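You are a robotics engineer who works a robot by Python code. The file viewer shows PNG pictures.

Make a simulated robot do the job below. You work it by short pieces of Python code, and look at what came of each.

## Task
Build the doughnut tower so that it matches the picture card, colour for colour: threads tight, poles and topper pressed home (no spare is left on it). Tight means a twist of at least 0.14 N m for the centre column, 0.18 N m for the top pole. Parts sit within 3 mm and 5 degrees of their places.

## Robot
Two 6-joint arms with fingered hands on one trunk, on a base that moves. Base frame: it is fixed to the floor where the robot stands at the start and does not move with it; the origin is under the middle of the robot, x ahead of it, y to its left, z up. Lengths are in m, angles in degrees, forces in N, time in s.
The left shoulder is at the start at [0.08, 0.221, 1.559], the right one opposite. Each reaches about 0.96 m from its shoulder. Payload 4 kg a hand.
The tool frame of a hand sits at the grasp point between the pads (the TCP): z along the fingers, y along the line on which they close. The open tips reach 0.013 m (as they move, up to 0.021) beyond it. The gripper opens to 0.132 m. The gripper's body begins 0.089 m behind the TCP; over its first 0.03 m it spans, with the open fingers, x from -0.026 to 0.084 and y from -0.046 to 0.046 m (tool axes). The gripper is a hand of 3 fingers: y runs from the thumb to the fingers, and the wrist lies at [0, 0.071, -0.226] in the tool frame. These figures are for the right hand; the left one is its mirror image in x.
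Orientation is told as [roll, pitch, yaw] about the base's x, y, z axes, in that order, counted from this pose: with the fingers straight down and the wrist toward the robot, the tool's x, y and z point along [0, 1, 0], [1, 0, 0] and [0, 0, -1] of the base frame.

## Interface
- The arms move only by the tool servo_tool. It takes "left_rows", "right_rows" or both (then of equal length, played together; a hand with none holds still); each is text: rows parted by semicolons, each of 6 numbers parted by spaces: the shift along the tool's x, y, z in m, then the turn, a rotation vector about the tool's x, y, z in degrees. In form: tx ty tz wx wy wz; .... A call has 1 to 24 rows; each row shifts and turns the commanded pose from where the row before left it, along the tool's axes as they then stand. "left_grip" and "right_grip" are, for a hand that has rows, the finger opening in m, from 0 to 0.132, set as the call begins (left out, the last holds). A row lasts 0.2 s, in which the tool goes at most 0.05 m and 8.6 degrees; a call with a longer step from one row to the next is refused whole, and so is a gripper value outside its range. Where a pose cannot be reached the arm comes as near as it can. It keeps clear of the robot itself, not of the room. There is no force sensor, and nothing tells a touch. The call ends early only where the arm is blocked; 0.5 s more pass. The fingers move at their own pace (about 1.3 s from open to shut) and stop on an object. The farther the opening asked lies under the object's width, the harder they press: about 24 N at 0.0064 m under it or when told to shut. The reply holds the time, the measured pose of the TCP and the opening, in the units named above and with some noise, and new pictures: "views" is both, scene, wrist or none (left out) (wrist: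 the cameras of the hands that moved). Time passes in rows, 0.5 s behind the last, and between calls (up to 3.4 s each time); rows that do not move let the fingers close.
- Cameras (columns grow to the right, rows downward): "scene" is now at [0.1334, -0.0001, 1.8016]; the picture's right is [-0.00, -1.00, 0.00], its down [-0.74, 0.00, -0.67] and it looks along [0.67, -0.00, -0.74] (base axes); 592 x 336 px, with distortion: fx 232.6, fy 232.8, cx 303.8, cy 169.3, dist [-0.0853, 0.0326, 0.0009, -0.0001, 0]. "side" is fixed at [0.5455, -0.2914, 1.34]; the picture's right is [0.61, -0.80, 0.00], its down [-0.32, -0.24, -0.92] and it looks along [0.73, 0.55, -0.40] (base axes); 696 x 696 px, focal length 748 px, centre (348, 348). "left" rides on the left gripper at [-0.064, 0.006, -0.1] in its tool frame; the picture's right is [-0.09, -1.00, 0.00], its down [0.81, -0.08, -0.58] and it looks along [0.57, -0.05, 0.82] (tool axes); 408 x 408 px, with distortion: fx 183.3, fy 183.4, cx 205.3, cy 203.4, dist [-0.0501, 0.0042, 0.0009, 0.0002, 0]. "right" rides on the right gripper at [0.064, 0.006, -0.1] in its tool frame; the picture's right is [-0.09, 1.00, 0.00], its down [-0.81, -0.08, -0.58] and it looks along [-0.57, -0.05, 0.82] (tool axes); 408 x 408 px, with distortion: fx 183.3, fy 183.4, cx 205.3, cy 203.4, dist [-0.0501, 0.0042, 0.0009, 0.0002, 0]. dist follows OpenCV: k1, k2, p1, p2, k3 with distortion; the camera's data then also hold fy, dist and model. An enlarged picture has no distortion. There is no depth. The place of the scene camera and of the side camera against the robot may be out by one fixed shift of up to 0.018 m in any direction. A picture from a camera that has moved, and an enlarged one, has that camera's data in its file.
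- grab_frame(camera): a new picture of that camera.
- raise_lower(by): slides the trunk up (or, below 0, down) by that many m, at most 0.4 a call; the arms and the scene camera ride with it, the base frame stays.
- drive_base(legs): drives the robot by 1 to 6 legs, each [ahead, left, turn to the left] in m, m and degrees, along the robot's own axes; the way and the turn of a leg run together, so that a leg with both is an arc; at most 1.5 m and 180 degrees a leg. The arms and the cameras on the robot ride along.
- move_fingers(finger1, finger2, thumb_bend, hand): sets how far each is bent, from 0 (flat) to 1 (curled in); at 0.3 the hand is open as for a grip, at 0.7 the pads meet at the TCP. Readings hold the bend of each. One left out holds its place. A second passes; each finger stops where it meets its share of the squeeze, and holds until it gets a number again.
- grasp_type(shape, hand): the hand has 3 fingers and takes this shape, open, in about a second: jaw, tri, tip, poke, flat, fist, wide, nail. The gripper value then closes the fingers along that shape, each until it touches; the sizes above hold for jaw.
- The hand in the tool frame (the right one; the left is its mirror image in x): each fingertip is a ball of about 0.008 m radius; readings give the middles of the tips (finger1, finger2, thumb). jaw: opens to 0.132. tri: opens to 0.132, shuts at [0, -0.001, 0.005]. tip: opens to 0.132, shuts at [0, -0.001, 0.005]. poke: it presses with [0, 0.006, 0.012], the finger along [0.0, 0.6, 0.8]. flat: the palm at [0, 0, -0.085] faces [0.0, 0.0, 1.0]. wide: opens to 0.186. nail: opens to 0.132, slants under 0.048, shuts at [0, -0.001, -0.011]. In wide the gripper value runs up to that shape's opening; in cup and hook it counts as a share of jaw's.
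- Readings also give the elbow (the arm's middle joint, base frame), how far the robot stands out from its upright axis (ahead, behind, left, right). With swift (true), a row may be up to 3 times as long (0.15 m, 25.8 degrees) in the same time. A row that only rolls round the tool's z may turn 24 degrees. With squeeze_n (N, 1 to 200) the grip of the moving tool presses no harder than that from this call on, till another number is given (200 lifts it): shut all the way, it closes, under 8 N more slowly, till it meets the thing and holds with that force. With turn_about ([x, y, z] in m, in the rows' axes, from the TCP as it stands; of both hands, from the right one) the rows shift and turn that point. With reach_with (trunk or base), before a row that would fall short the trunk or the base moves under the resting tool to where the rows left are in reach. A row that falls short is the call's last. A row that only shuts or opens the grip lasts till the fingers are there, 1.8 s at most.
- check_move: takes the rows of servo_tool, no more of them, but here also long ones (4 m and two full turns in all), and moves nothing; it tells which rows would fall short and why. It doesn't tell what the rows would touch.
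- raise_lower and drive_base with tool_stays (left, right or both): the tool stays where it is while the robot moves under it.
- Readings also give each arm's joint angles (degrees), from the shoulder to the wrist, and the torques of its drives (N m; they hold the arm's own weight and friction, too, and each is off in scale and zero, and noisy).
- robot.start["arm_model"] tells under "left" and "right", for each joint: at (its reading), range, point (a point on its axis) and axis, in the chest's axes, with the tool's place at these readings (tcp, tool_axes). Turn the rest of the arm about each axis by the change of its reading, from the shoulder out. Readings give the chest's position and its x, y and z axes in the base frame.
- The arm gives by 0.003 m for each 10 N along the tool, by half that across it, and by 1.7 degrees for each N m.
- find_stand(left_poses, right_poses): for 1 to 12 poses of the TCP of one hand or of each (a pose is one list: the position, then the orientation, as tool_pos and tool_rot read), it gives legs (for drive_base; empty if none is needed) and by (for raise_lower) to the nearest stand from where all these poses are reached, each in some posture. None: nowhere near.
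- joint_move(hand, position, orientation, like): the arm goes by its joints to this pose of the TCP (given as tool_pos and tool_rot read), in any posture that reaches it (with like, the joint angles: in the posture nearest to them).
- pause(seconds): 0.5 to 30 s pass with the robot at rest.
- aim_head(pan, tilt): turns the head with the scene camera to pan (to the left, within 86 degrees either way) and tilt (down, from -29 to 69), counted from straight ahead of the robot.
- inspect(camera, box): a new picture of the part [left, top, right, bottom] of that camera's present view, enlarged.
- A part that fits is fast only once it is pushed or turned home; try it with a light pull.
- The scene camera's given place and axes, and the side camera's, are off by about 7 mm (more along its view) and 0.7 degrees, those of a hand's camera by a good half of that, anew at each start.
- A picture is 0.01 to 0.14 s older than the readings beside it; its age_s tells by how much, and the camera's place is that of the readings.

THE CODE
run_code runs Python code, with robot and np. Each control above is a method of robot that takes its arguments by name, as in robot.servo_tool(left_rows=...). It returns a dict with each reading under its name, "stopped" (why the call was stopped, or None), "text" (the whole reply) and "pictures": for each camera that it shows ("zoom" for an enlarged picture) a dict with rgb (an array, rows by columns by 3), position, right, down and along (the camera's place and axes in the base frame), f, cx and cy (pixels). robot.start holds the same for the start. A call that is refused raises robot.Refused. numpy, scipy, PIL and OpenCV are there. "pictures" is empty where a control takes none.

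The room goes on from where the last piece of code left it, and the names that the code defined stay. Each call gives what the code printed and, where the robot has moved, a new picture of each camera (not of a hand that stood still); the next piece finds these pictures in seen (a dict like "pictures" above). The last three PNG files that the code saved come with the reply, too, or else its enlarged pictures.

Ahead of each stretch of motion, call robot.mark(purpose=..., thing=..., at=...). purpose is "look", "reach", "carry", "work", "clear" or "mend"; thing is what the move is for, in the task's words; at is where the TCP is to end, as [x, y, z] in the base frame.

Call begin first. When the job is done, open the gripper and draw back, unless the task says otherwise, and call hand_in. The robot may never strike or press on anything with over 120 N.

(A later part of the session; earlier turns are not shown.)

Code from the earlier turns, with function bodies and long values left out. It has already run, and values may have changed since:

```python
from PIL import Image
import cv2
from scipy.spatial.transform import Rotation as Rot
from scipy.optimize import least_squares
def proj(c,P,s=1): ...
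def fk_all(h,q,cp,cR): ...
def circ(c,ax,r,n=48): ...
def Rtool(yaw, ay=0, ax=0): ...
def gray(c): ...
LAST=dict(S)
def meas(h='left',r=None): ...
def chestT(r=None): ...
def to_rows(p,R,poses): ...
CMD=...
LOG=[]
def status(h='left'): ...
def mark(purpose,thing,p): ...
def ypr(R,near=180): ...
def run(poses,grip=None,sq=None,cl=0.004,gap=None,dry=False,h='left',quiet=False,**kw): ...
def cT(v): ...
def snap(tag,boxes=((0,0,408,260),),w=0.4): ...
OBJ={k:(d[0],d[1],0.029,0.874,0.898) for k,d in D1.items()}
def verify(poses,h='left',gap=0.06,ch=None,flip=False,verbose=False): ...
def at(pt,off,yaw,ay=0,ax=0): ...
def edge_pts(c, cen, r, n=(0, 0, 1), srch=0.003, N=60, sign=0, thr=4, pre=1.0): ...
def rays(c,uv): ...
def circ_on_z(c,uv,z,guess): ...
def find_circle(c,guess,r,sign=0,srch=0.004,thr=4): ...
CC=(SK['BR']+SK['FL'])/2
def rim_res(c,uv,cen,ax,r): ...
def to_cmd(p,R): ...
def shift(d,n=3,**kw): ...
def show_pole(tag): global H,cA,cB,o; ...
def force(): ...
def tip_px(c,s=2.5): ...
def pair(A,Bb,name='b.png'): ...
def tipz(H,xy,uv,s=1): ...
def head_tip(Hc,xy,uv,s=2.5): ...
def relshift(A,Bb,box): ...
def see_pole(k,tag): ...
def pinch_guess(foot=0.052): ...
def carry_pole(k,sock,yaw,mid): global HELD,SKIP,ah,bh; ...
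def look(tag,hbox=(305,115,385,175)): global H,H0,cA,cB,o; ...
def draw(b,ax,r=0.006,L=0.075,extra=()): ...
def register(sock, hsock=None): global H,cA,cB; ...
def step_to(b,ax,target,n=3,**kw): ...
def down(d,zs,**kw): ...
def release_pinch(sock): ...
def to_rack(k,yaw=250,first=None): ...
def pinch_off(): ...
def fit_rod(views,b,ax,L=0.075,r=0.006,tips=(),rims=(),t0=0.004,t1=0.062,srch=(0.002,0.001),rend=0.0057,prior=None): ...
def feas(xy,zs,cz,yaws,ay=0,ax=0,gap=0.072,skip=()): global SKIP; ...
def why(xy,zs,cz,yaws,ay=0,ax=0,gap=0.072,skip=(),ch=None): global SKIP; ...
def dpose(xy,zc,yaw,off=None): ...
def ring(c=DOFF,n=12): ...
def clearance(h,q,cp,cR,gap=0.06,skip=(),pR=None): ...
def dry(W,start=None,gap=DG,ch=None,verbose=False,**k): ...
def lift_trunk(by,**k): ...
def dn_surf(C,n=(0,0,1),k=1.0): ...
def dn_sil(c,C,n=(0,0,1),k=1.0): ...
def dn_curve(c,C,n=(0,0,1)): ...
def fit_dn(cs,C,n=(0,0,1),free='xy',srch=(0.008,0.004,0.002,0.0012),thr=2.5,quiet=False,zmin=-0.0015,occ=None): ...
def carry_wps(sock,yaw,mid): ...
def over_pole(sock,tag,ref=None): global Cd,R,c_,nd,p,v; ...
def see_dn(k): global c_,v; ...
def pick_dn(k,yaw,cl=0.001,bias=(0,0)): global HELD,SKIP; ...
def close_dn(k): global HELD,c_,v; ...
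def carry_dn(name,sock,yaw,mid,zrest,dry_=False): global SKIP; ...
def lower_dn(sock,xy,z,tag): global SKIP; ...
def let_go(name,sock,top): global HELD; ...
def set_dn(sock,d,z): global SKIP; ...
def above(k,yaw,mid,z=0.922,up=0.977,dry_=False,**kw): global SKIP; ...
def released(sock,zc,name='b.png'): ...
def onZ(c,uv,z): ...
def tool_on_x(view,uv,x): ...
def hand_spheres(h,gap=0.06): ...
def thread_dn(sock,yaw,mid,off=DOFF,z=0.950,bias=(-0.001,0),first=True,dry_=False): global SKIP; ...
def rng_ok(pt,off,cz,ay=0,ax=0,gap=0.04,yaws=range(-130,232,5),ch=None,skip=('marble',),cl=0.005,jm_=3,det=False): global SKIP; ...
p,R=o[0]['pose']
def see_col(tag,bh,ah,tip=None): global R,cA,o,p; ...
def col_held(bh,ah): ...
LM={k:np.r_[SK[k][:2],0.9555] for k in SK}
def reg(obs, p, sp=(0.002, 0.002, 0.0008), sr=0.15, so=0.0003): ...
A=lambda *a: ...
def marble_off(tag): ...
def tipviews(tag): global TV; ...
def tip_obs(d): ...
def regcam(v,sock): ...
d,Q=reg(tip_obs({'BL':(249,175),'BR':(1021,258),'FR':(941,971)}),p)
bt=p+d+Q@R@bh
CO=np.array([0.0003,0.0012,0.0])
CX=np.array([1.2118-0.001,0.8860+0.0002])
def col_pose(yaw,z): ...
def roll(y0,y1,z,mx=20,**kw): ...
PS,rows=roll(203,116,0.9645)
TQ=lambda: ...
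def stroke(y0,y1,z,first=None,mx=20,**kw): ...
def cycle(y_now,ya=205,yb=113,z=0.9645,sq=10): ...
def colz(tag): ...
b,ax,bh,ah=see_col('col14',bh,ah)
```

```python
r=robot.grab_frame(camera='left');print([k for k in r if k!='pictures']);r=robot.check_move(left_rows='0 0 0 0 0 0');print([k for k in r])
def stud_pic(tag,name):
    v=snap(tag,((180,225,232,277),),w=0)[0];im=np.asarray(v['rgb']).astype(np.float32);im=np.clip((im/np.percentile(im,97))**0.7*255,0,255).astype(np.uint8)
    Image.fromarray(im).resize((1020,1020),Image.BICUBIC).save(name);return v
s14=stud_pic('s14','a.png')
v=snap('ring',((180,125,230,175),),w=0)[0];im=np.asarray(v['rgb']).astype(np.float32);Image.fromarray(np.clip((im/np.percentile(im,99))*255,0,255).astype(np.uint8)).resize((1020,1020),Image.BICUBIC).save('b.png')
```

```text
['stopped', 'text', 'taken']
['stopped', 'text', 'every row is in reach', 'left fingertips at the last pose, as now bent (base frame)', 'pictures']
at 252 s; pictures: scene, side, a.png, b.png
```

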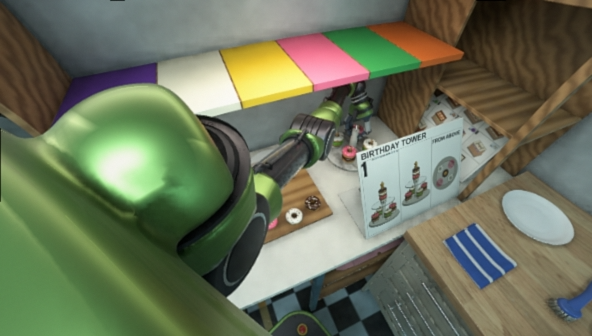

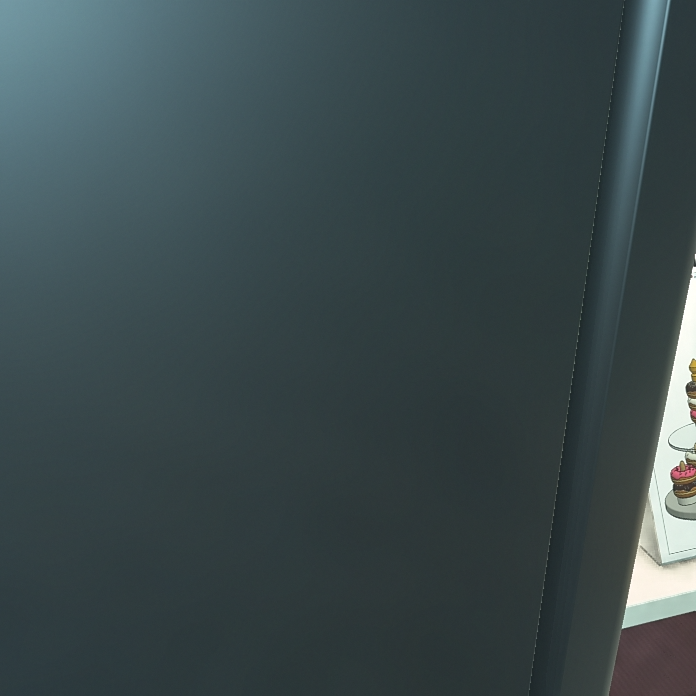

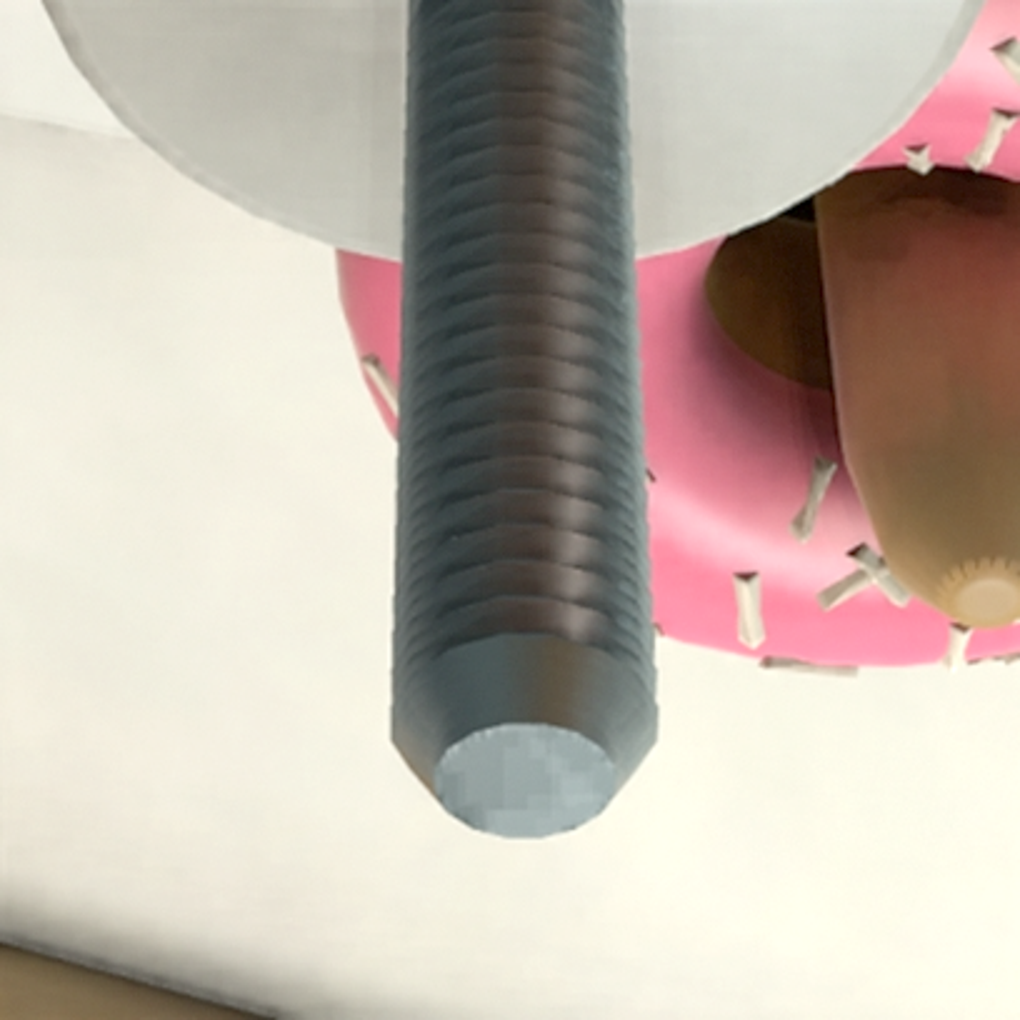

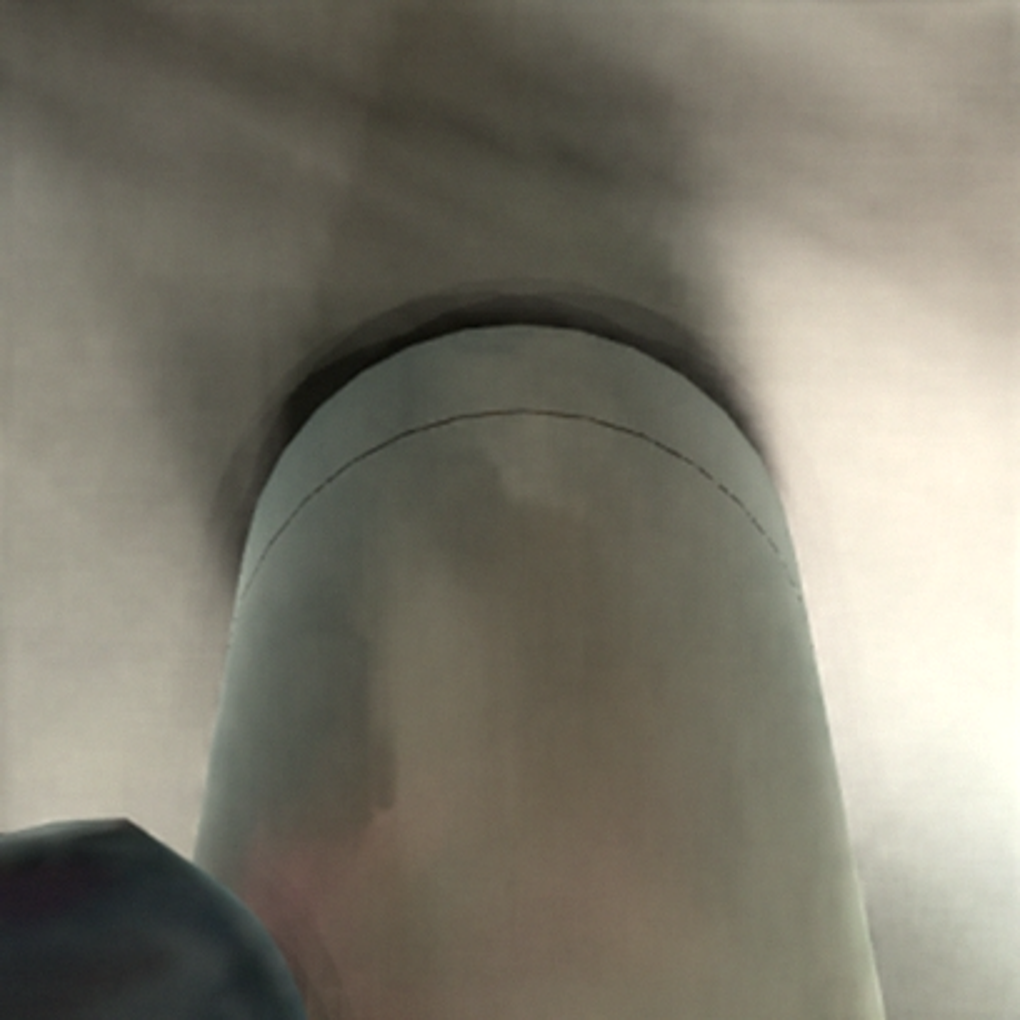

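```python
def tip_auto(c,k):
    # template search for the flat tip of a pole: best ring of radial gradient
    g=cv2.GaussianBlur(gray(c),(0,0),1.5);gx,gy=cv2.Sobel(g,cv2.CV_32F,1,0),cv2.Sobel(g,cv2.CV_32F,0,1);best=(-1,None)
    ring_=circ(np.zeros(3),(0,0,1),0.00195,33)[:-1]
    for st,hw,c0 in((0.0002,0.003,LM[k]),(0.00005,0.0003,None)):
        c0=c0 if c0 is not None else best[1];best=(-1,None)
        for dx in np.arange(-hw,hw+1e-9,st):
            for dy in np.arange(-hw,hw+1e-9,st):
                C=c0+[dx,dy,0];uv=proj(c,C+ring_)-0.5
                if uv.min()<1 or uv.max()>405: continue
                n=uv-uv.mean(0);n/=np.linalg.norm(n,axis=1)[:,None];i=np.round(uv).astype(int);s=np.minimum(np.abs(gx[i[:,1],i[:,0]]*n[:,0]+gy[i[:,1],i[:,0]]*n[:,1]),8).mean()
                if s>best[0]: best=(s,C)
    return best
def col_height(tag,ks):
    tipviews(tag);p,R=meas();obs=[]
    for k in ks:
        s,C=tip_auto(TV[k],k);obs.append((TV[k],proj(TV[k],C[None])[0],LM[k]))
    d,Q=reg(obs,p,sp=(0.002,0.002,0.002))
    c=cT(snap(tag+'top',((172,185,240,250),),w=0)[0]);C=np.r_[CC[:2],0.985]-d
    for sr_ in(0.003,0.001,0.0005):
        uv=edge_pts(c,C,0.014,srch=sr_,thr=1.0,N=120)
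        s=least_squares(lambda x:rim_res(c,uv,x,np.array([0,0,1.]),0.01415),C,loss='cauchy',f_scale=0.0001,x_scale=1e-3);C=s.x
    Ct=p+d+Q@(C-p);print('column top',((Ct-np.r_[CC[:2],0.9835])*1000).round(2),'inl',(np.abs(s.fun)<0.0001).sum());return Ct
col_height('h14',('BR','FR','FL'))
stroke(113,205,0.9645,first=[CMD['left']],grip=0.036,mx=24);col_height('h15',('BL','BR','FR'))
stroke(205,113,0.9645,first=[CMD['left']],grip=0,sq=10,mx=24)
stroke(113,205,0.9645,first=[CMD['left']],grip=0.036,mx=24);col_height('h16',('BL','BR','FR'))
```

```text
reg mm [-1.6 -0.5  0.5] deg [0.   0.01 0.11] res [0.36, 0.39, 0.1]
column top [-3.42 -1.65 -1.71] inl 67
6 ((0.0137, 'fing-dBL', 3), 5.7, 'maxdq', 19.8)
t 255.1 yaw [205.1   0.3   0.1] z 0.9644 err [ 0.3  1.7 -0.1] gap 0.0377 tq [-0.33 22.41  0.57  8.46 -0.13  0.48 -0.14]
reg mm [ 0.  -2.3  0.7] deg [ 0.01 -0.02 -0.13] res [0.16, 0.11, 0.28]
column top [ 0.75 -1.54  0.7 ] inl 67
6 ((0.0137, 'fing-dBL', 3), 9.5, 'maxdq', 19.9)
t 257.7 yaw [113.   -0.1   0.3] z 0.9647 err [2.  0.6 0.2] gap 0.0207 tq [ 1.51 26.22  0.79  7.2  -0.21 -1.28  0.21]
6 ((0.0137, 'fing-dBL', 3), 5.5, 'maxdq', 19.8)
t 260.4 yaw [205.2   0.2   0. ] z 0.9637 err [-1.8 -0.7 -0.8] gap 0.0357 tq [-0.04 22.52  0.65  8.26 -0.13  0.37 -0.11]
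reg mm [ 1.5 -0.6  1. ] deg [ 0.01 -0.02 -0.18] res [0.23, 0.14, 0.32]
column top [ 0.95 -1.81  0.16] inl 60
at 260 s; pictures: scene, left, side, b.png
```

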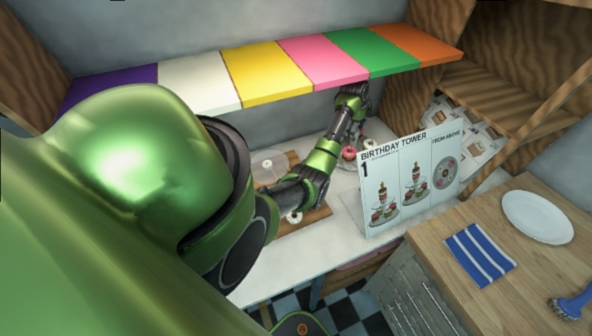

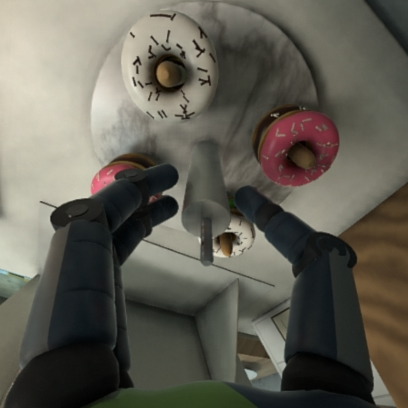

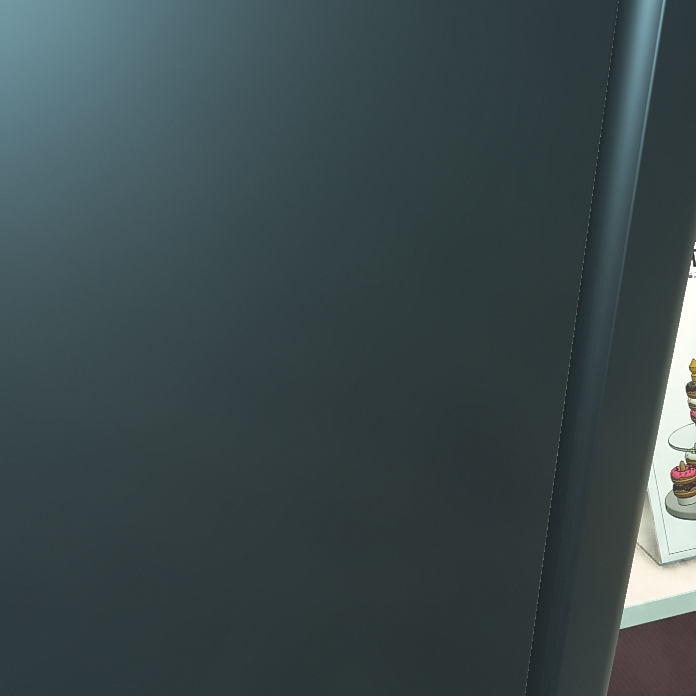

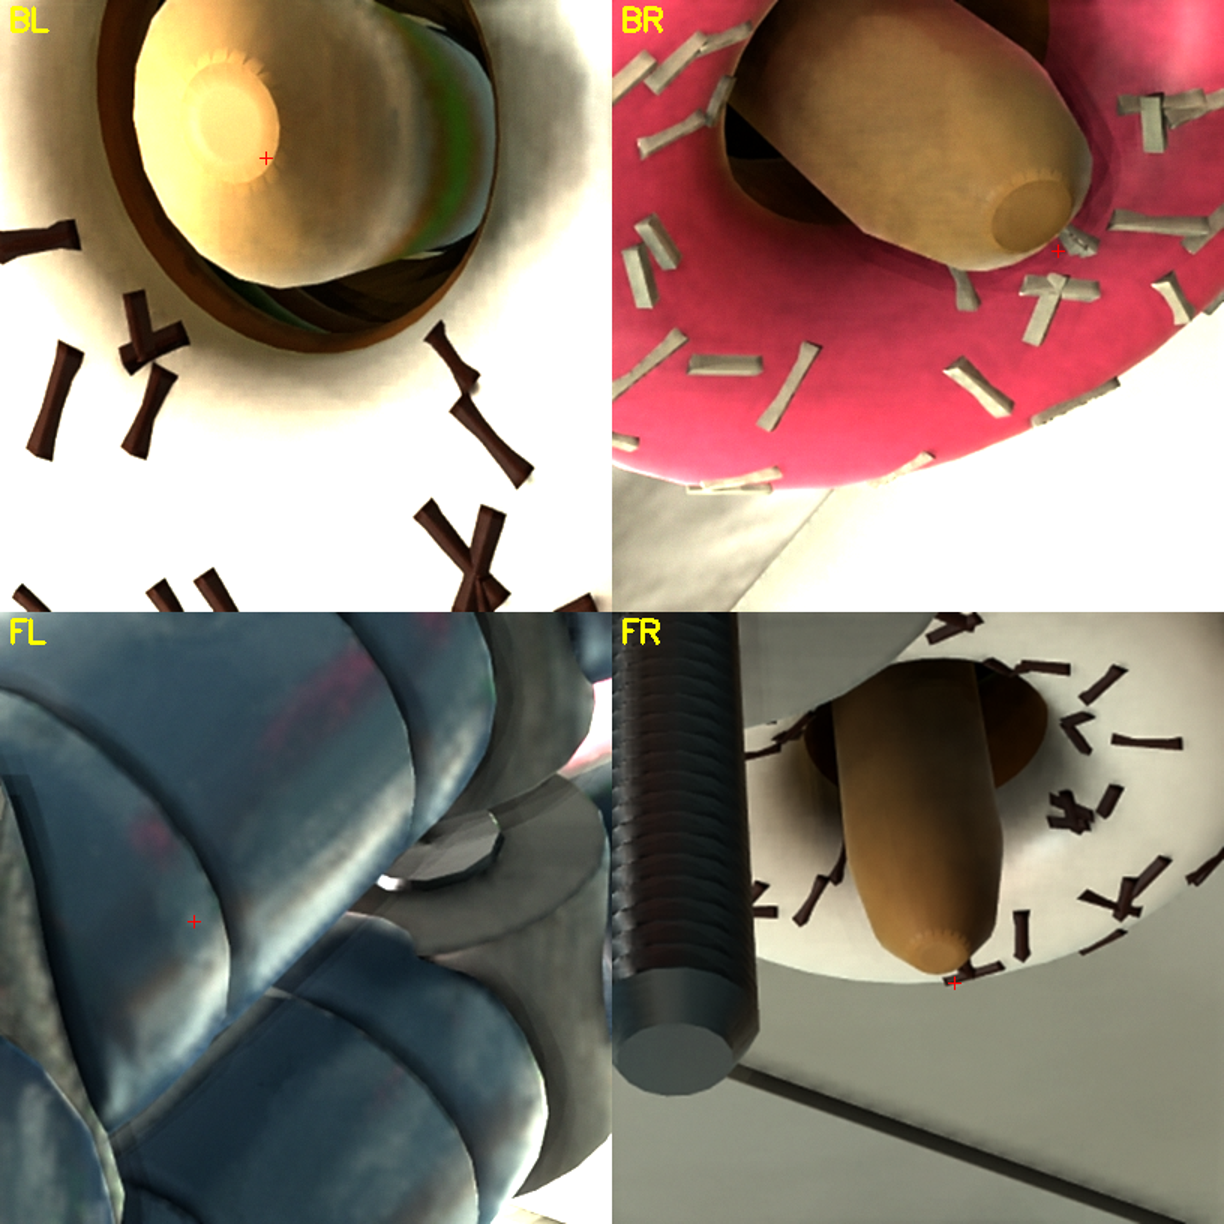

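```python
def facet(c,C,r,Ns,srch=0.001,n=(0,0,1),thr=1.0):
    C=np.array(C,float);n=np.array(n,float)
    for sr_ in(srch,srch/2,0.00025):
        uv=edge_pts(c,C,r,n,srch=sr_,thr=thr,N=360,pre=0.8);x,k=circ_on_z(c,uv,C[2],C);C[:2]=x[:2];r=x[2]
    d=rays(c,uv);P_=c['position']+d*((C[2]-c['position'][2])/d[:,2])[:,None]-C;th=np.arctan2(P_[:,1],P_[:,0]);e=np.linalg.norm(P_[:,:2],axis=1)-r
    Bm=np.stack([np.ones_like(th)]+[f(k*th) for k in(1,2,3,4) for f in(np.cos,np.sin)],1);w=np.ones_like(e,bool)
    for _ in range(4): co=np.linalg.lstsq(Bm[w],e[w],rcond=None)[0];res=e-Bm@co;w=np.abs(res)<max(0.00006,2.5*np.std(res[w]))
    out={N:2*np.mean(res[w]*np.exp(1j*N*th[w])) for N in Ns};return out,r,w.sum()
def col_phase(tag):
    p,R=meas();v=snap(tag,((182,235,230,283),(172,185,240,253)),w=0);c1,c2=cT(v[0]),cT(v[1])
    C=np.r_[CC[:2],0.9835]
    for sr_ in(0.004,0.002): C=find_circle(c2,C,0.0141,0,sr_,1.0)[:3]
    o2,r2,n2=facet(c2,C,0.0141,range(12,49));o1,r1,n1=facet(c1,C+[0,0,0.0285],0.002,range(12,25),srch=0.0012)
    f=lambda o:[(N,round(abs(a)*1e6),round(np.degrees(np.angle(a))/N,1)) for N,a in sorted(o.items(),key=lambda t:-abs(t[1]))[:3]]
    print('tip',f(o1),round(r1,5),n1,'| top',f(o2),round(r2,5),n2);return o1,o2
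ph0=col_phase('ph0')
```

```text
tip [(14, 9, np.float64(10.7)), (16, 8, np.float64(0.2)), (17, 7, np.float64(-9.5))] 0.00203 316 | top [(12, 27, np.float64(-12.9)), (27, 18, np.float64(4.5)), (21, 17, np.float64(4.4))] 0.01401 304
at 260 s; pictures: 740_zoom.png, 741_zoom.png
```

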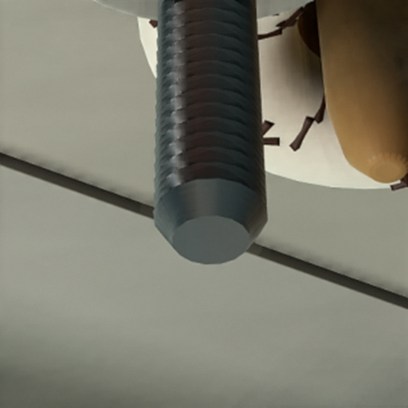

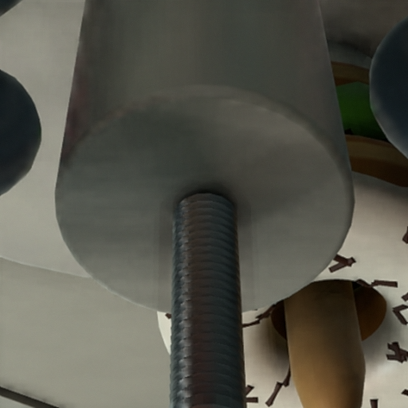

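```python
def jac(q,pt,ch=None):
    cp,cR=ch or chestT();J=[];fr0,p0,R0_=fk_all('left',np.array(q,float),cp,cR);loc=R0_.T@(pt-p0)
    for i in(0,1,3,4,5,6):
        dq=np.array(q,float);dq[i]+=0.01;_,p1,R1=fk_all('left',dq,cp,cR);J.append(np.r_[(p1+R1@loc-pt),Rot.from_matrix(R1@R0_.T).as_rotvec()]/np.radians(0.01))
    return np.array(J)
SIG=np.array([0.3,0.4,0.25,0.08,0.08,0.04])
def wrench(dt,q,pt,mb=0.05):
    # force and moment that the hand exerts at pt (table axes); bending moments held near zero
    J=jac(q,pt);A_=np.vstack([J/SIG[:,None],[[0,0,0,1/mb,0,0],[0,0,0,0,1/mb,0]]]);y=np.r_[np.array(dt)[[0,1,3,4,5,6]]/SIG,0,0]
    x=np.linalg.lstsq(A_,y,rcond=None)[0];C=np.linalg.inv(A_.T@A_);print('F',x[:3].round(1),'M',x[3:].round(2),'+-',np.sqrt(C[5,5]).round(3),'chi',np.linalg.norm(A_@x-y).round(1));return x
E=[l for l in LOG[-12:] if abs(ypr(meas(r=l)[1],120)[0]-114.5)<3];pt=np.r_[CC[:2],0.9595]
for l in E: print(l['t'],l['left_joint torques'],l['left_joint angles'])
T_=[np.array(l['left_joint torques']) for l in E];q=E[-1]['left_joint angles']
wrench(T_[2]-T_[1],q,pt);wrench(T_[3]-(T_[1]+T_[2])/2,q,pt);wrench(T_[0]-(T_[1]+T_[2])/2,q,pt)
```

```text
241.5 [2.4, 24.25, 0.68, 6.52, -0.84, -0.56, 0.05] [24.5, 59.1, 0.0, 38.4, 39.9, -106.5, 81.1]
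247.0 [2.31, 27.73, 0.74, 7.88, -0.56, -0.28, -0.09] [24.4, 60.8, 0.0, 34.6, 39.3, -107.1, 77.4]
252.3 [0.98, 28.86, 1.01, 8.05, 0.01, -0.47, -0.11] [24.4, 60.3, 0.0, 35.6, 39.0, -107.4, 77.7]
257.7 [1.51, 26.22, 0.79, 7.2, -0.21, -1.28, 0.21] [24.5, 60.5, 0.0, 35.4, 39.5, -107.5, 77.6]
F [ 0.6 -2.   1.8] M [-0.    0.   -0.03] +- 0.054 chi 1.1
F [-2.8 -2.7 -0.3] M [-0.01 -0.01 -0.04] +- 0.054 chi 1.6
F [-1.4  0.2 -4.8] M [ 0.   -0.01 -0.  ] +- 0.054 chi 1.8
at 260 s; pictures: none, as the robot has not moved
```

```python
TB=(T_[1]+T_[2]+T_[3])/3
stroke(205,113,0.9645,first=[CMD['left']],grip=0,sq=10,mx=24);x=wrench(TQ()-TB,LAST['left_joint angles'],pt)
```

```text
6 ((0.0137, 'fing-dBL', 3), 9.9, 'maxdq', 19.9)
t 263.1 yaw [113.2  -0.4   0.1] z 0.9628 err [ 0.   0.  -1.7] gap 0.022 tq [ 1.27 27.76  0.6   7.77 -0.09 -1.31  0.27]
F [-2.  -2.1  2. ] M [0.   0.   0.03] +- 0.054 chi 0.5
at 263 s; pictures: scene, left, side
```

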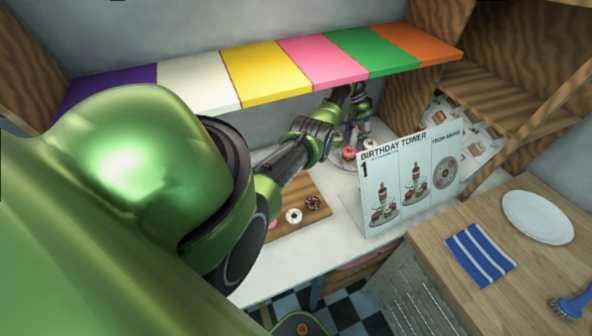

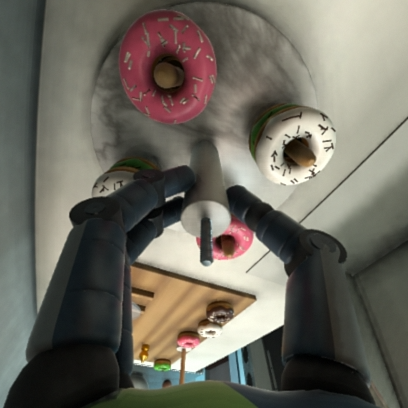

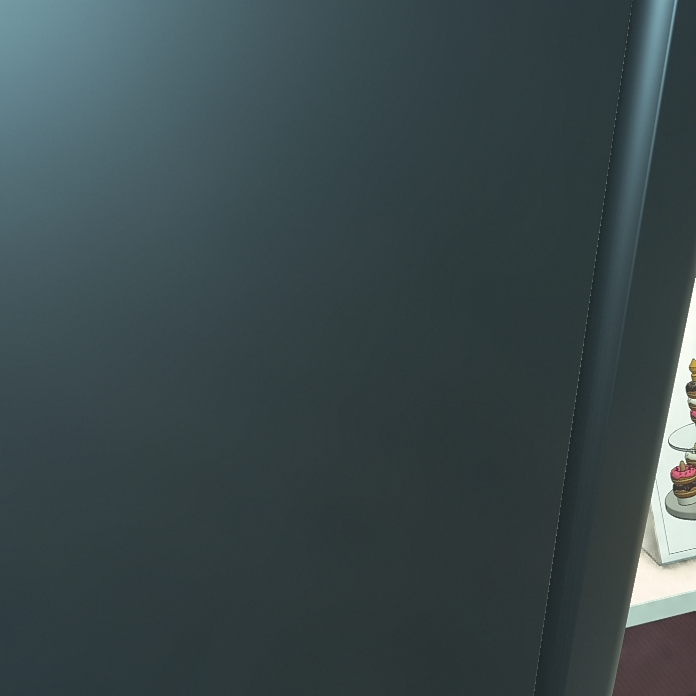

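```python
status()
```

```text
t 263.1 left p [1.2116 0.8852 0.9628] err mm [ 0.   0.  -1.7] rot [ 0.06 -0.41  0.15] gap 0.022 q [24.5, 59.6, 0.0, 37.1, 39.5, -107.7, 78.1] chest z 1.346 stopped None
at 263 s; pictures: none, as the robot has not moved
```

```python
print('TB',TB, 'TQ',TQ())
mark('work','centre column',[*CC[:2],0.9645])
stroke(113,205,0.9645,first=[CMD['left']],grip=0.036,mx=24)
Ct=col_height('c5',('BL','BR','FR'))
```

```text
TB [ 1.6    27.6033  0.8467  7.71   -0.2533 -0.6767  0.0033] TQ [ 1.27 27.76  0.6   7.77 -0.09 -1.31  0.27]
6 ((0.0137, 'fing-dBL', 3), 5.6, 'maxdq', 19.7)
t 265.8 yaw [205.   -0.    0.2] z 0.9643 err [-0.6  0.3 -0.2] gap 0.0363 tq [-0.66 22.44  0.66  8.36 -0.09  0.44 -0.09]
reg mm [ 0.7 -0.7  0.7] deg [-0.03 -0.04 -0.32] res [0.51, 0.03, 0.52]
column top [ 1.07 -1.98  0.01] inl 55
at 266 s; pictures: scene, left, side, b.png
```

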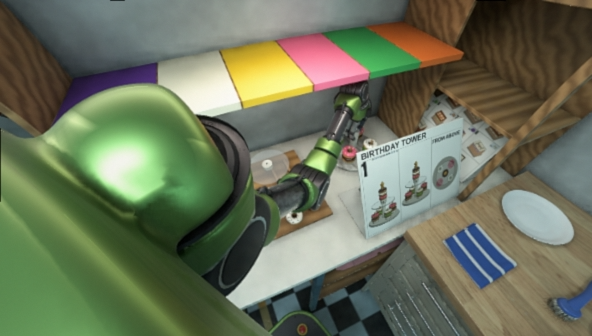

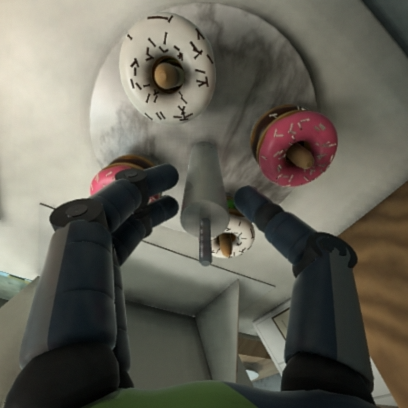

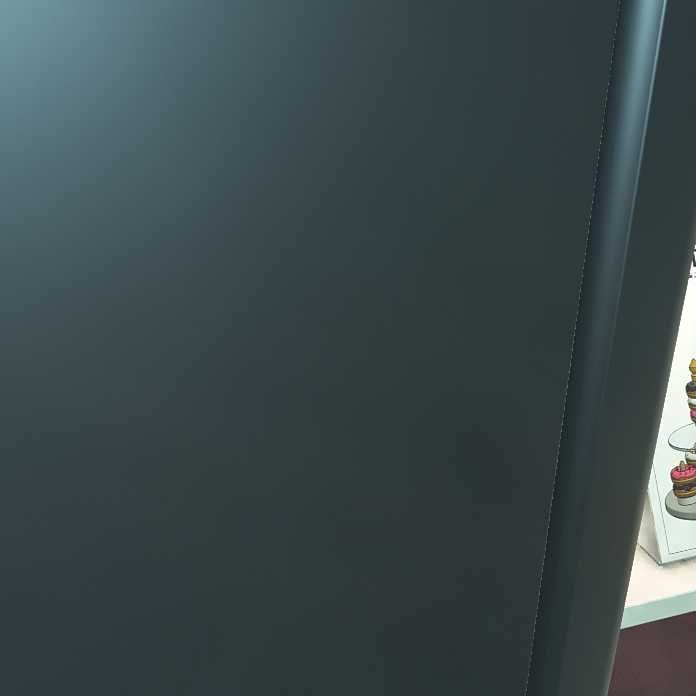

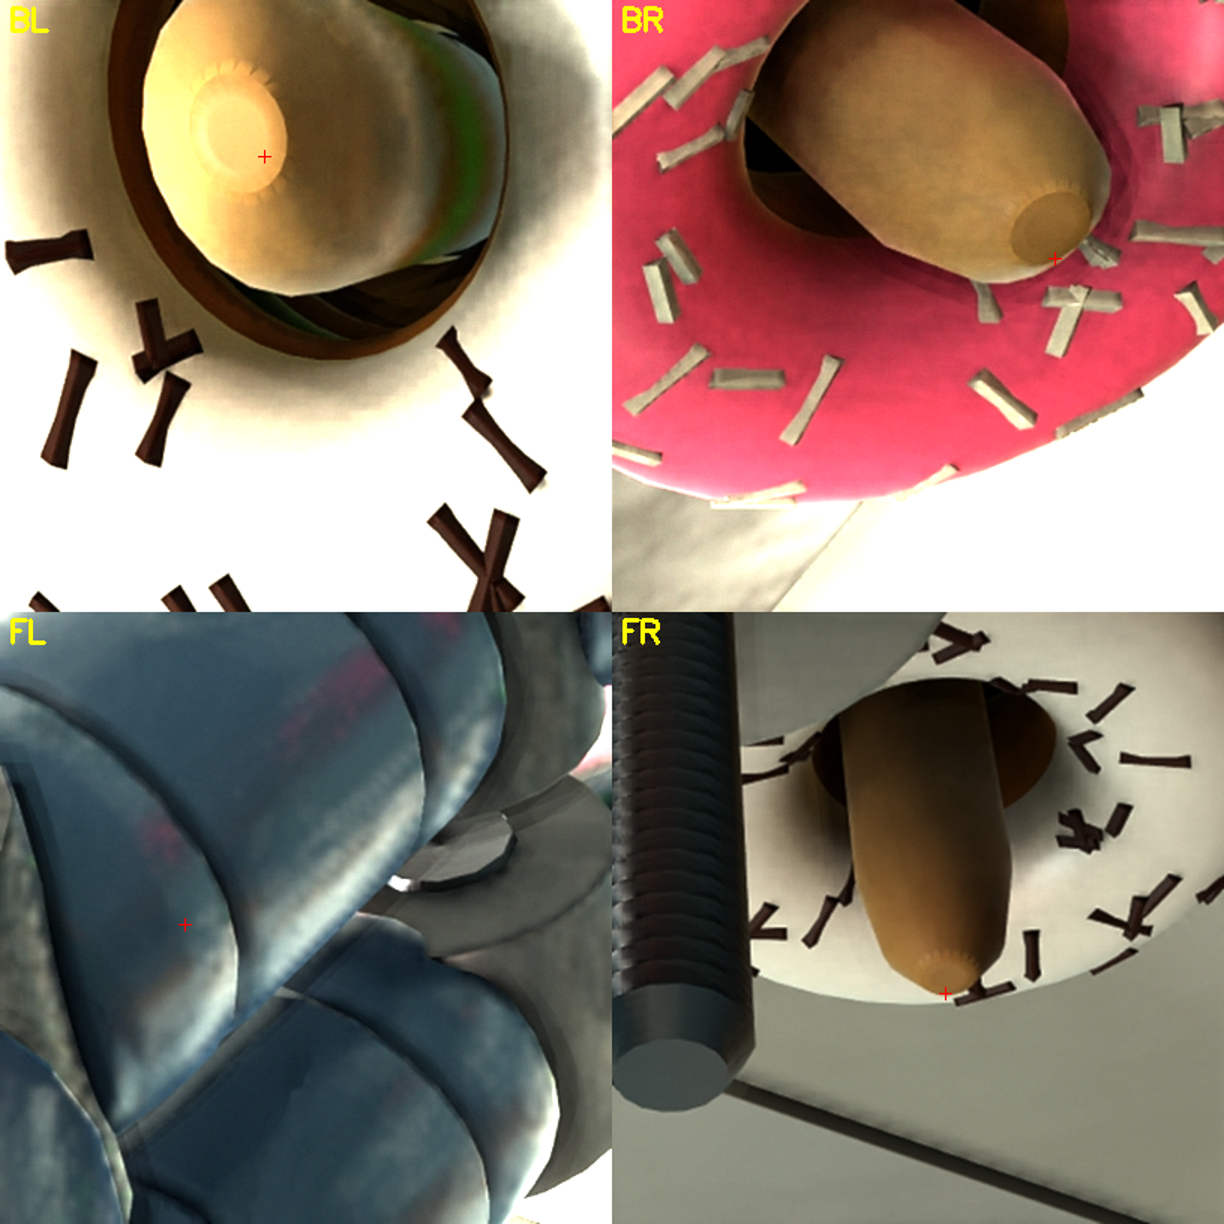

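```python
ims=snap('c5b',((172,125,240,190),(172,200,240,268)))
```

```text
at 266 s; pictures: 755_zoom.png, 756_zoom.png
```

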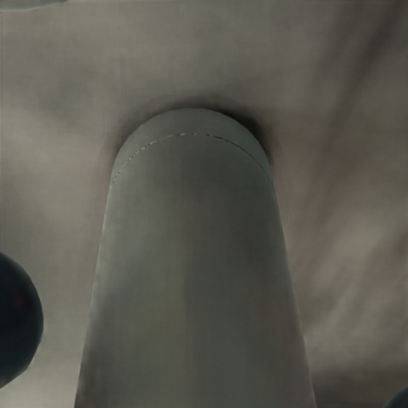

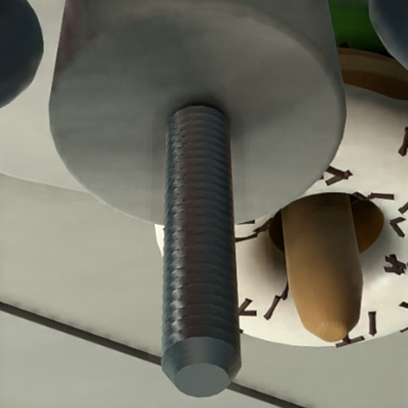

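```python
S5=ims
def sharp(box,tag):
    return snap(tag,(box,),w=0)[0]
S5s=[sharp((192,225,226,268),'s5stud'),sharp((184,135,224,165),'s5foot')]
T0=TQ().copy()
stroke(205,113,0.9645,first=[CMD['left']],grip=0,sq=10,mx=24)
pt=np.r_[CC[:2],0.96]
wrench(TQ()-TB,LAST['left_joint angles'],pt);status()
```

```text
6 ((0.0137, 'fing-dBL', 3), 9.3, 'maxdq', 19.8)
t 268.4 yaw [112.9  -0.5   0.1] z 0.9648 err [0.8 0.2 0.3] gap 0.0213 tq [ 1.04 26.01  0.61  7.16 -0.15 -1.3   0.28]
F [-1.8 -2.4 -0.3] M [0.   0.   0.04] +- 0.054 chi 1.1
t 268.4 left p [1.2123 0.8854 0.9648] err mm [0.8 0.2 0.3] rot [ 0.1  -0.5  -0.15] gap 0.0213 q [24.5, 60.0, 0.0, 36.3, 39.5, -107.7, 77.5] chest z 1.347 stopped None
at 268 s; pictures: scene, left, side, 757_zoom.png, 758_zoom.png
```

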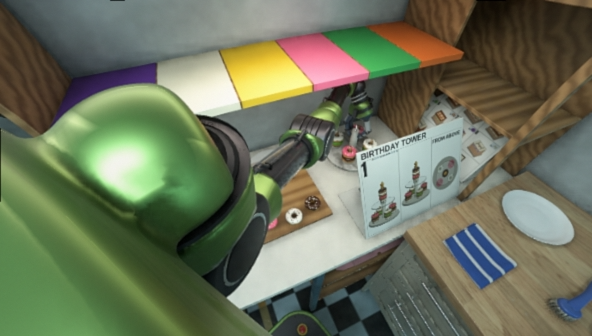

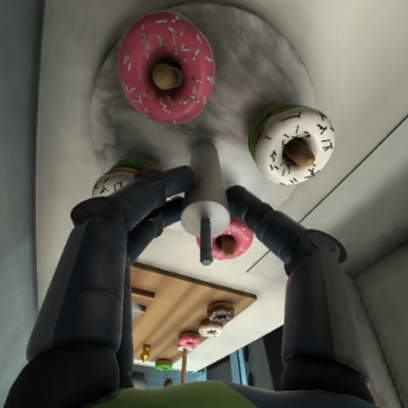

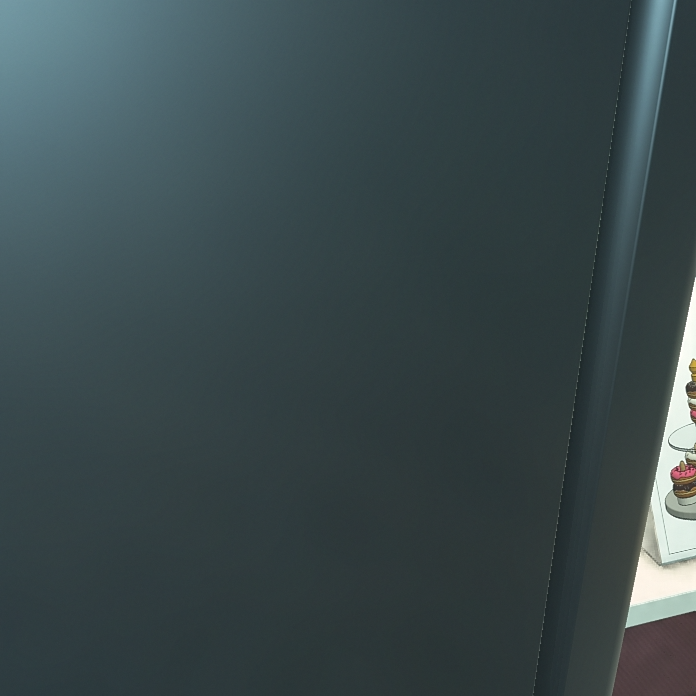

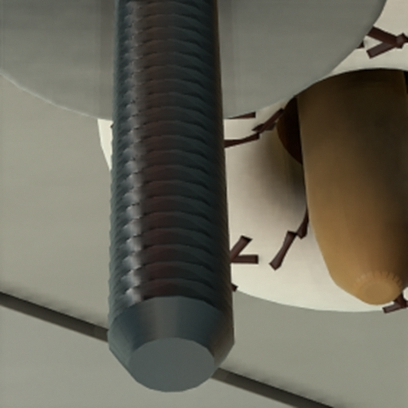

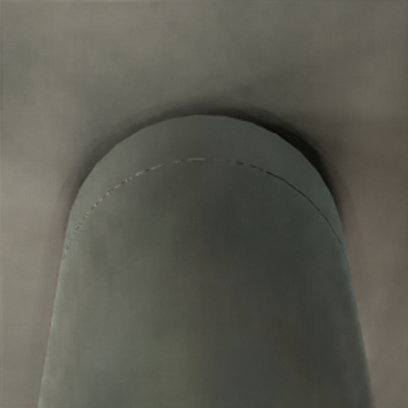

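```python
S6s=[sharp((192,225,226,268),'s6stud'),sharp((184,135,224,165),'s6foot')]
from PIL import Image
def side(ims,name,scale=2,gain=None):
    a=[]
    for z in ims:
        x=z['rgb'].astype(float)
        if gain: x=np.clip(x*gain,0,255)
        a.append(x.astype(np.uint8))
    a=np.hstack(a);im=Image.fromarray(a).resize((a.shape[1]*scale,a.shape[0]*scale),Image.BICUBIC);im.save(name)
side([S5s[0],S6s[0]],'a.png',2,1.8);side([S5s[1],S6s[1]],'b.png',2,1.6)
np.set_printoptions(precision=3,suppress=True)
print(jac(LAST['left_joint angles'],pt)); print(SIG)
```

```text
[[-0.411  0.532 -0.002 -0.001  0.001  1.   ]
 [ 0.28   0.267  0.667  0.689 -0.725  0.001]
 [ 0.168  0.16   0.323  0.689 -0.725  0.001]
 [ 0.152 -0.171  0.067 -0.72  -0.685 -0.11 ]
 [ 0.181  0.133 -0.012  0.481 -0.607  0.633]
 [-0.089 -0.034 -0.005 -0.258  0.592  0.763]]
[0.3  0.4  0.25 0.08 0.08 0.04]
at 268 s; pictures: a.png, b.png
```

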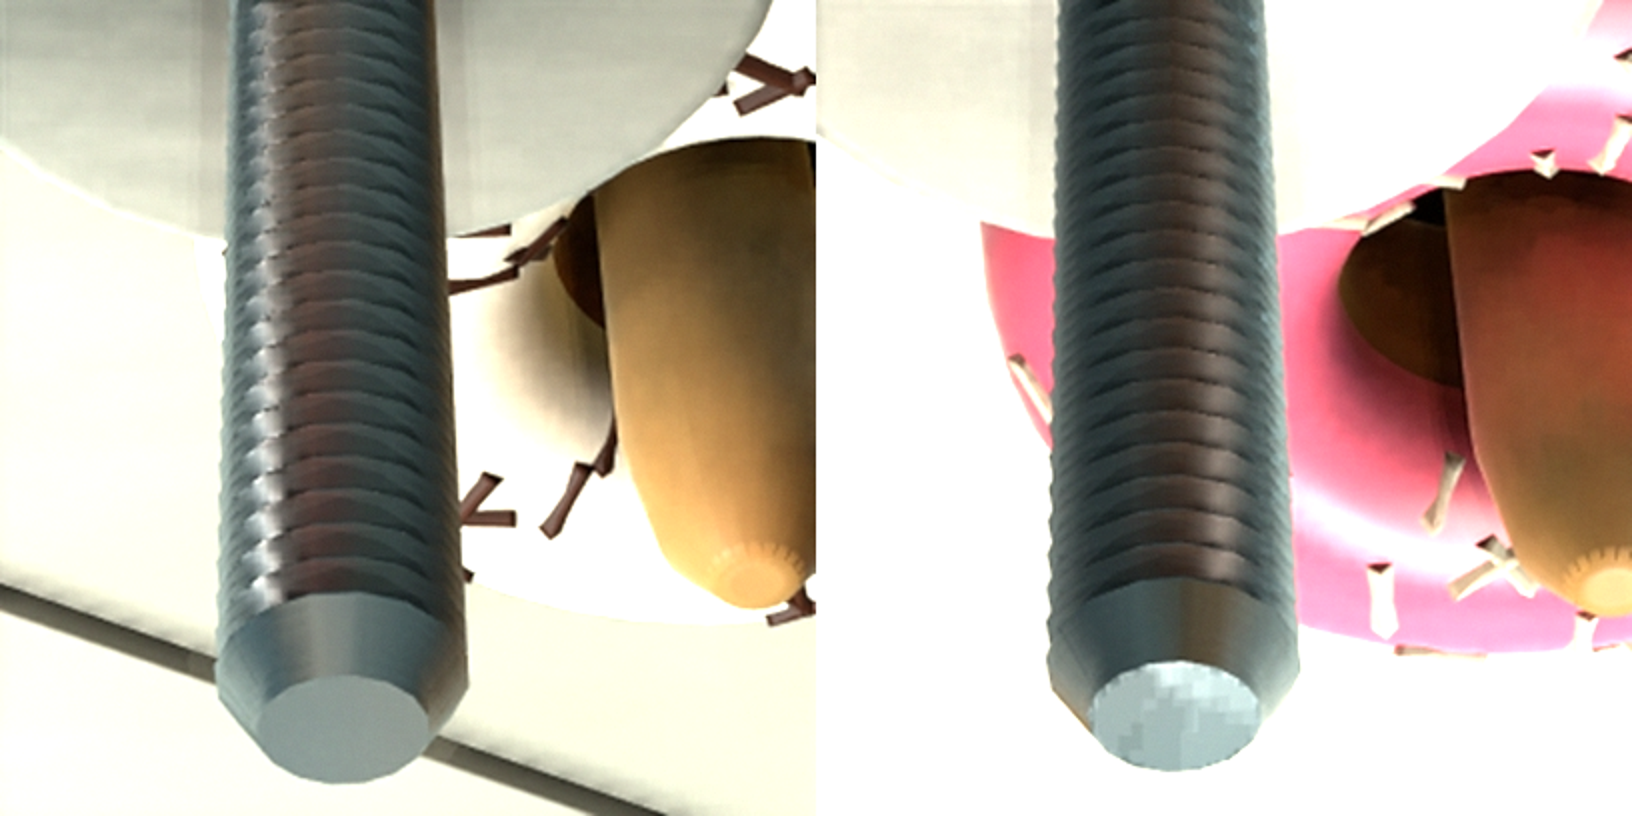

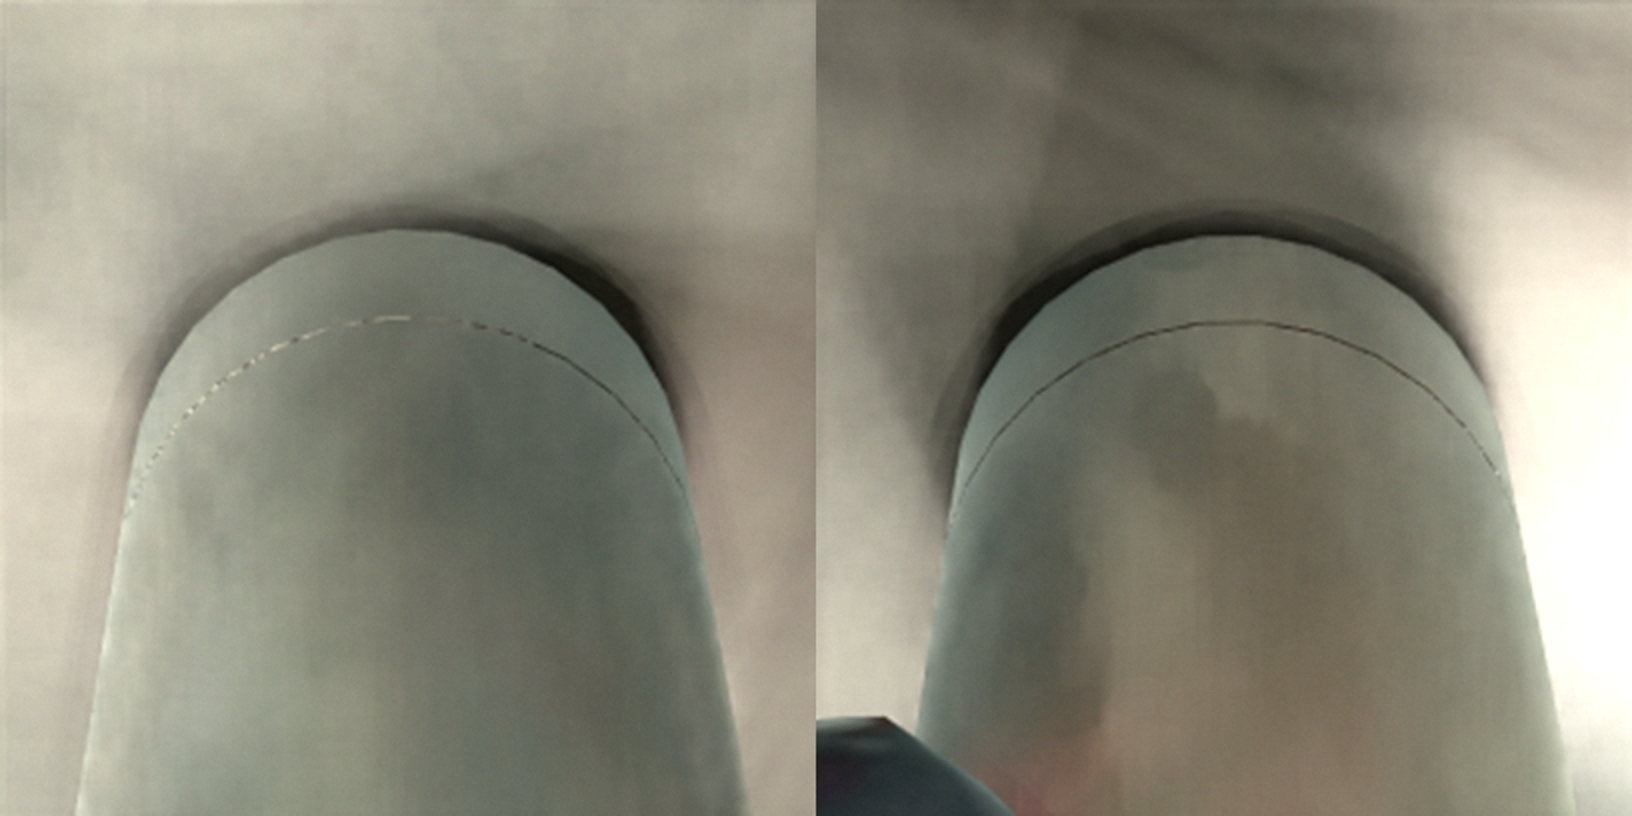

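```python
import cv2
from scipy.ndimage import gaussian_filter1d,gaussian_filter
def thr_phase(z,show=False):
    g=z['rgb'].astype(float).mean(2)
    # stud centre column from its dark silhouette
    band=g[200:270].mean(0);th=0.5*(band[:40].mean()+np.sort(band)[30]);xs=np.where(band[90:250]<min(th,90))[0]+90
    xc=int(round((xs.min()+xs.max())/2))
    pr=g[:,xc-10:xc+11].mean(1);return xc,pr
import matplotlib
```

```text
Traceback (most recent call last):
  File "code180", line 10, in <module>
    import matplotlib
ModuleNotFoundError: No module named 'matplotlib'
at 268 s; pictures: none, as the robot has not moved
```

```python
from scipy.signal import find_peaks
def thr_lines(z):
    xc,pr=thr_phase(z);hp=gaussian_filter1d(pr,1.0)-gaussian_filter1d(pr,5.0)
    pk,_=find_peaks(-hp[100:345],distance=9,prominence=0.8);pk=pk+100
    sub=[p+0.5*(hp[p-1]-hp[p+1])/(hp[p-1]-2*hp[p]+hp[p+1]) for p in pk]
    d=gaussian_filter1d(pr,1.2,order=1)
    pk2,_=find_peaks(np.abs(d[270:400]),height=1.5,distance=5)
    return xc,np.round(sub,1),pk2+270,d[pk2+270].round(1)
for z in(S5s[0],S6s[0]): print(thr_lines(z))
```

```text
(170, array([103.7, 117.9, 132.3, 147.2, 162.3, 177.5, 193.2, 209. , 225.6, 241.8, 258.7, 275.8, 293.7, 335.4]), array([278, 283, 296, 337, 391]), array([ 3.6, -2.5, 11.7,  3.3, 17.5]))
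(174, array([112.2, 126.5, 141.3, 156.3, 171.4, 187.3, 202.8, 219. , 234.9, 251.8, 268.8, 286.2, 328.5]), array([271, 276, 289, 331, 342, 385]), array([ 3.9, -1.8,  5. , 27.9, -3.5, 26.5]))
at 268 s; pictures: none, as the robot has not moved
```

```python
SB=(192,225,226,268);PH=[]
def cyc(sq=10,ya=205,yb=113):
    y=ypr(CMD['left'][1],150)[0]
    stroke(y,ya,0.9645,first=[CMD['left']],grip=0.036,mx=24)
    a=sharp(SB,'pre')
    stroke(ya,yb,0.9645,first=[CMD['left']],grip=0,sq=sq,mx=24)
    b=sharp(SB,'post');PH.append((a,b))
    for z in(a,b):
        xc,l,e,dv=thr_lines(z);print(xc,l[-6:],e,dv)
    wrench(TQ()-TB,LAST['left_joint angles'],pt)
mark('work','centre column',[*CC[:2],0.9645])
cyc()
side(PH[-1],'a.png',2,1.8)
```

```text
6 ((0.0137, 'fing-dBL', 3), 5.6, 'maxdq', 19.8)
t 271.1 yaw [205.2  -0.1   0. ] z 0.9659 err [-0.3 -1.   1.4] gap 0.0376 tq [-0.1  22.37  0.39  8.47 -0.13  0.32 -0.11]
6 ((0.0137, 'fing-dBL', 3), 9.6, 'maxdq', 19.9)
t 273.7 yaw [113.   -0.3   0.1] z 0.9641 err [ 0.1 -1.1 -0.4] gap 0.0208 tq [ 1.26 25.52  0.61  7.38  0.1  -1.27  0.25]
178 [201.6 217.7 234.1 250.9 268.6 309.7] [271 312 367] [12.5  3.4 15.5]
172 [230.5 247.  264.5 306.4 321.9 337.7] [309 314 330 335 364] [27.3 -1.8 -3.5 -3.  29.8]
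F [-1.5 -2.7 -0.3] M [-0.02 -0.03  0.05] +- 0.054 chi 3.3
at 274 s; pictures: scene, side, a.png
```

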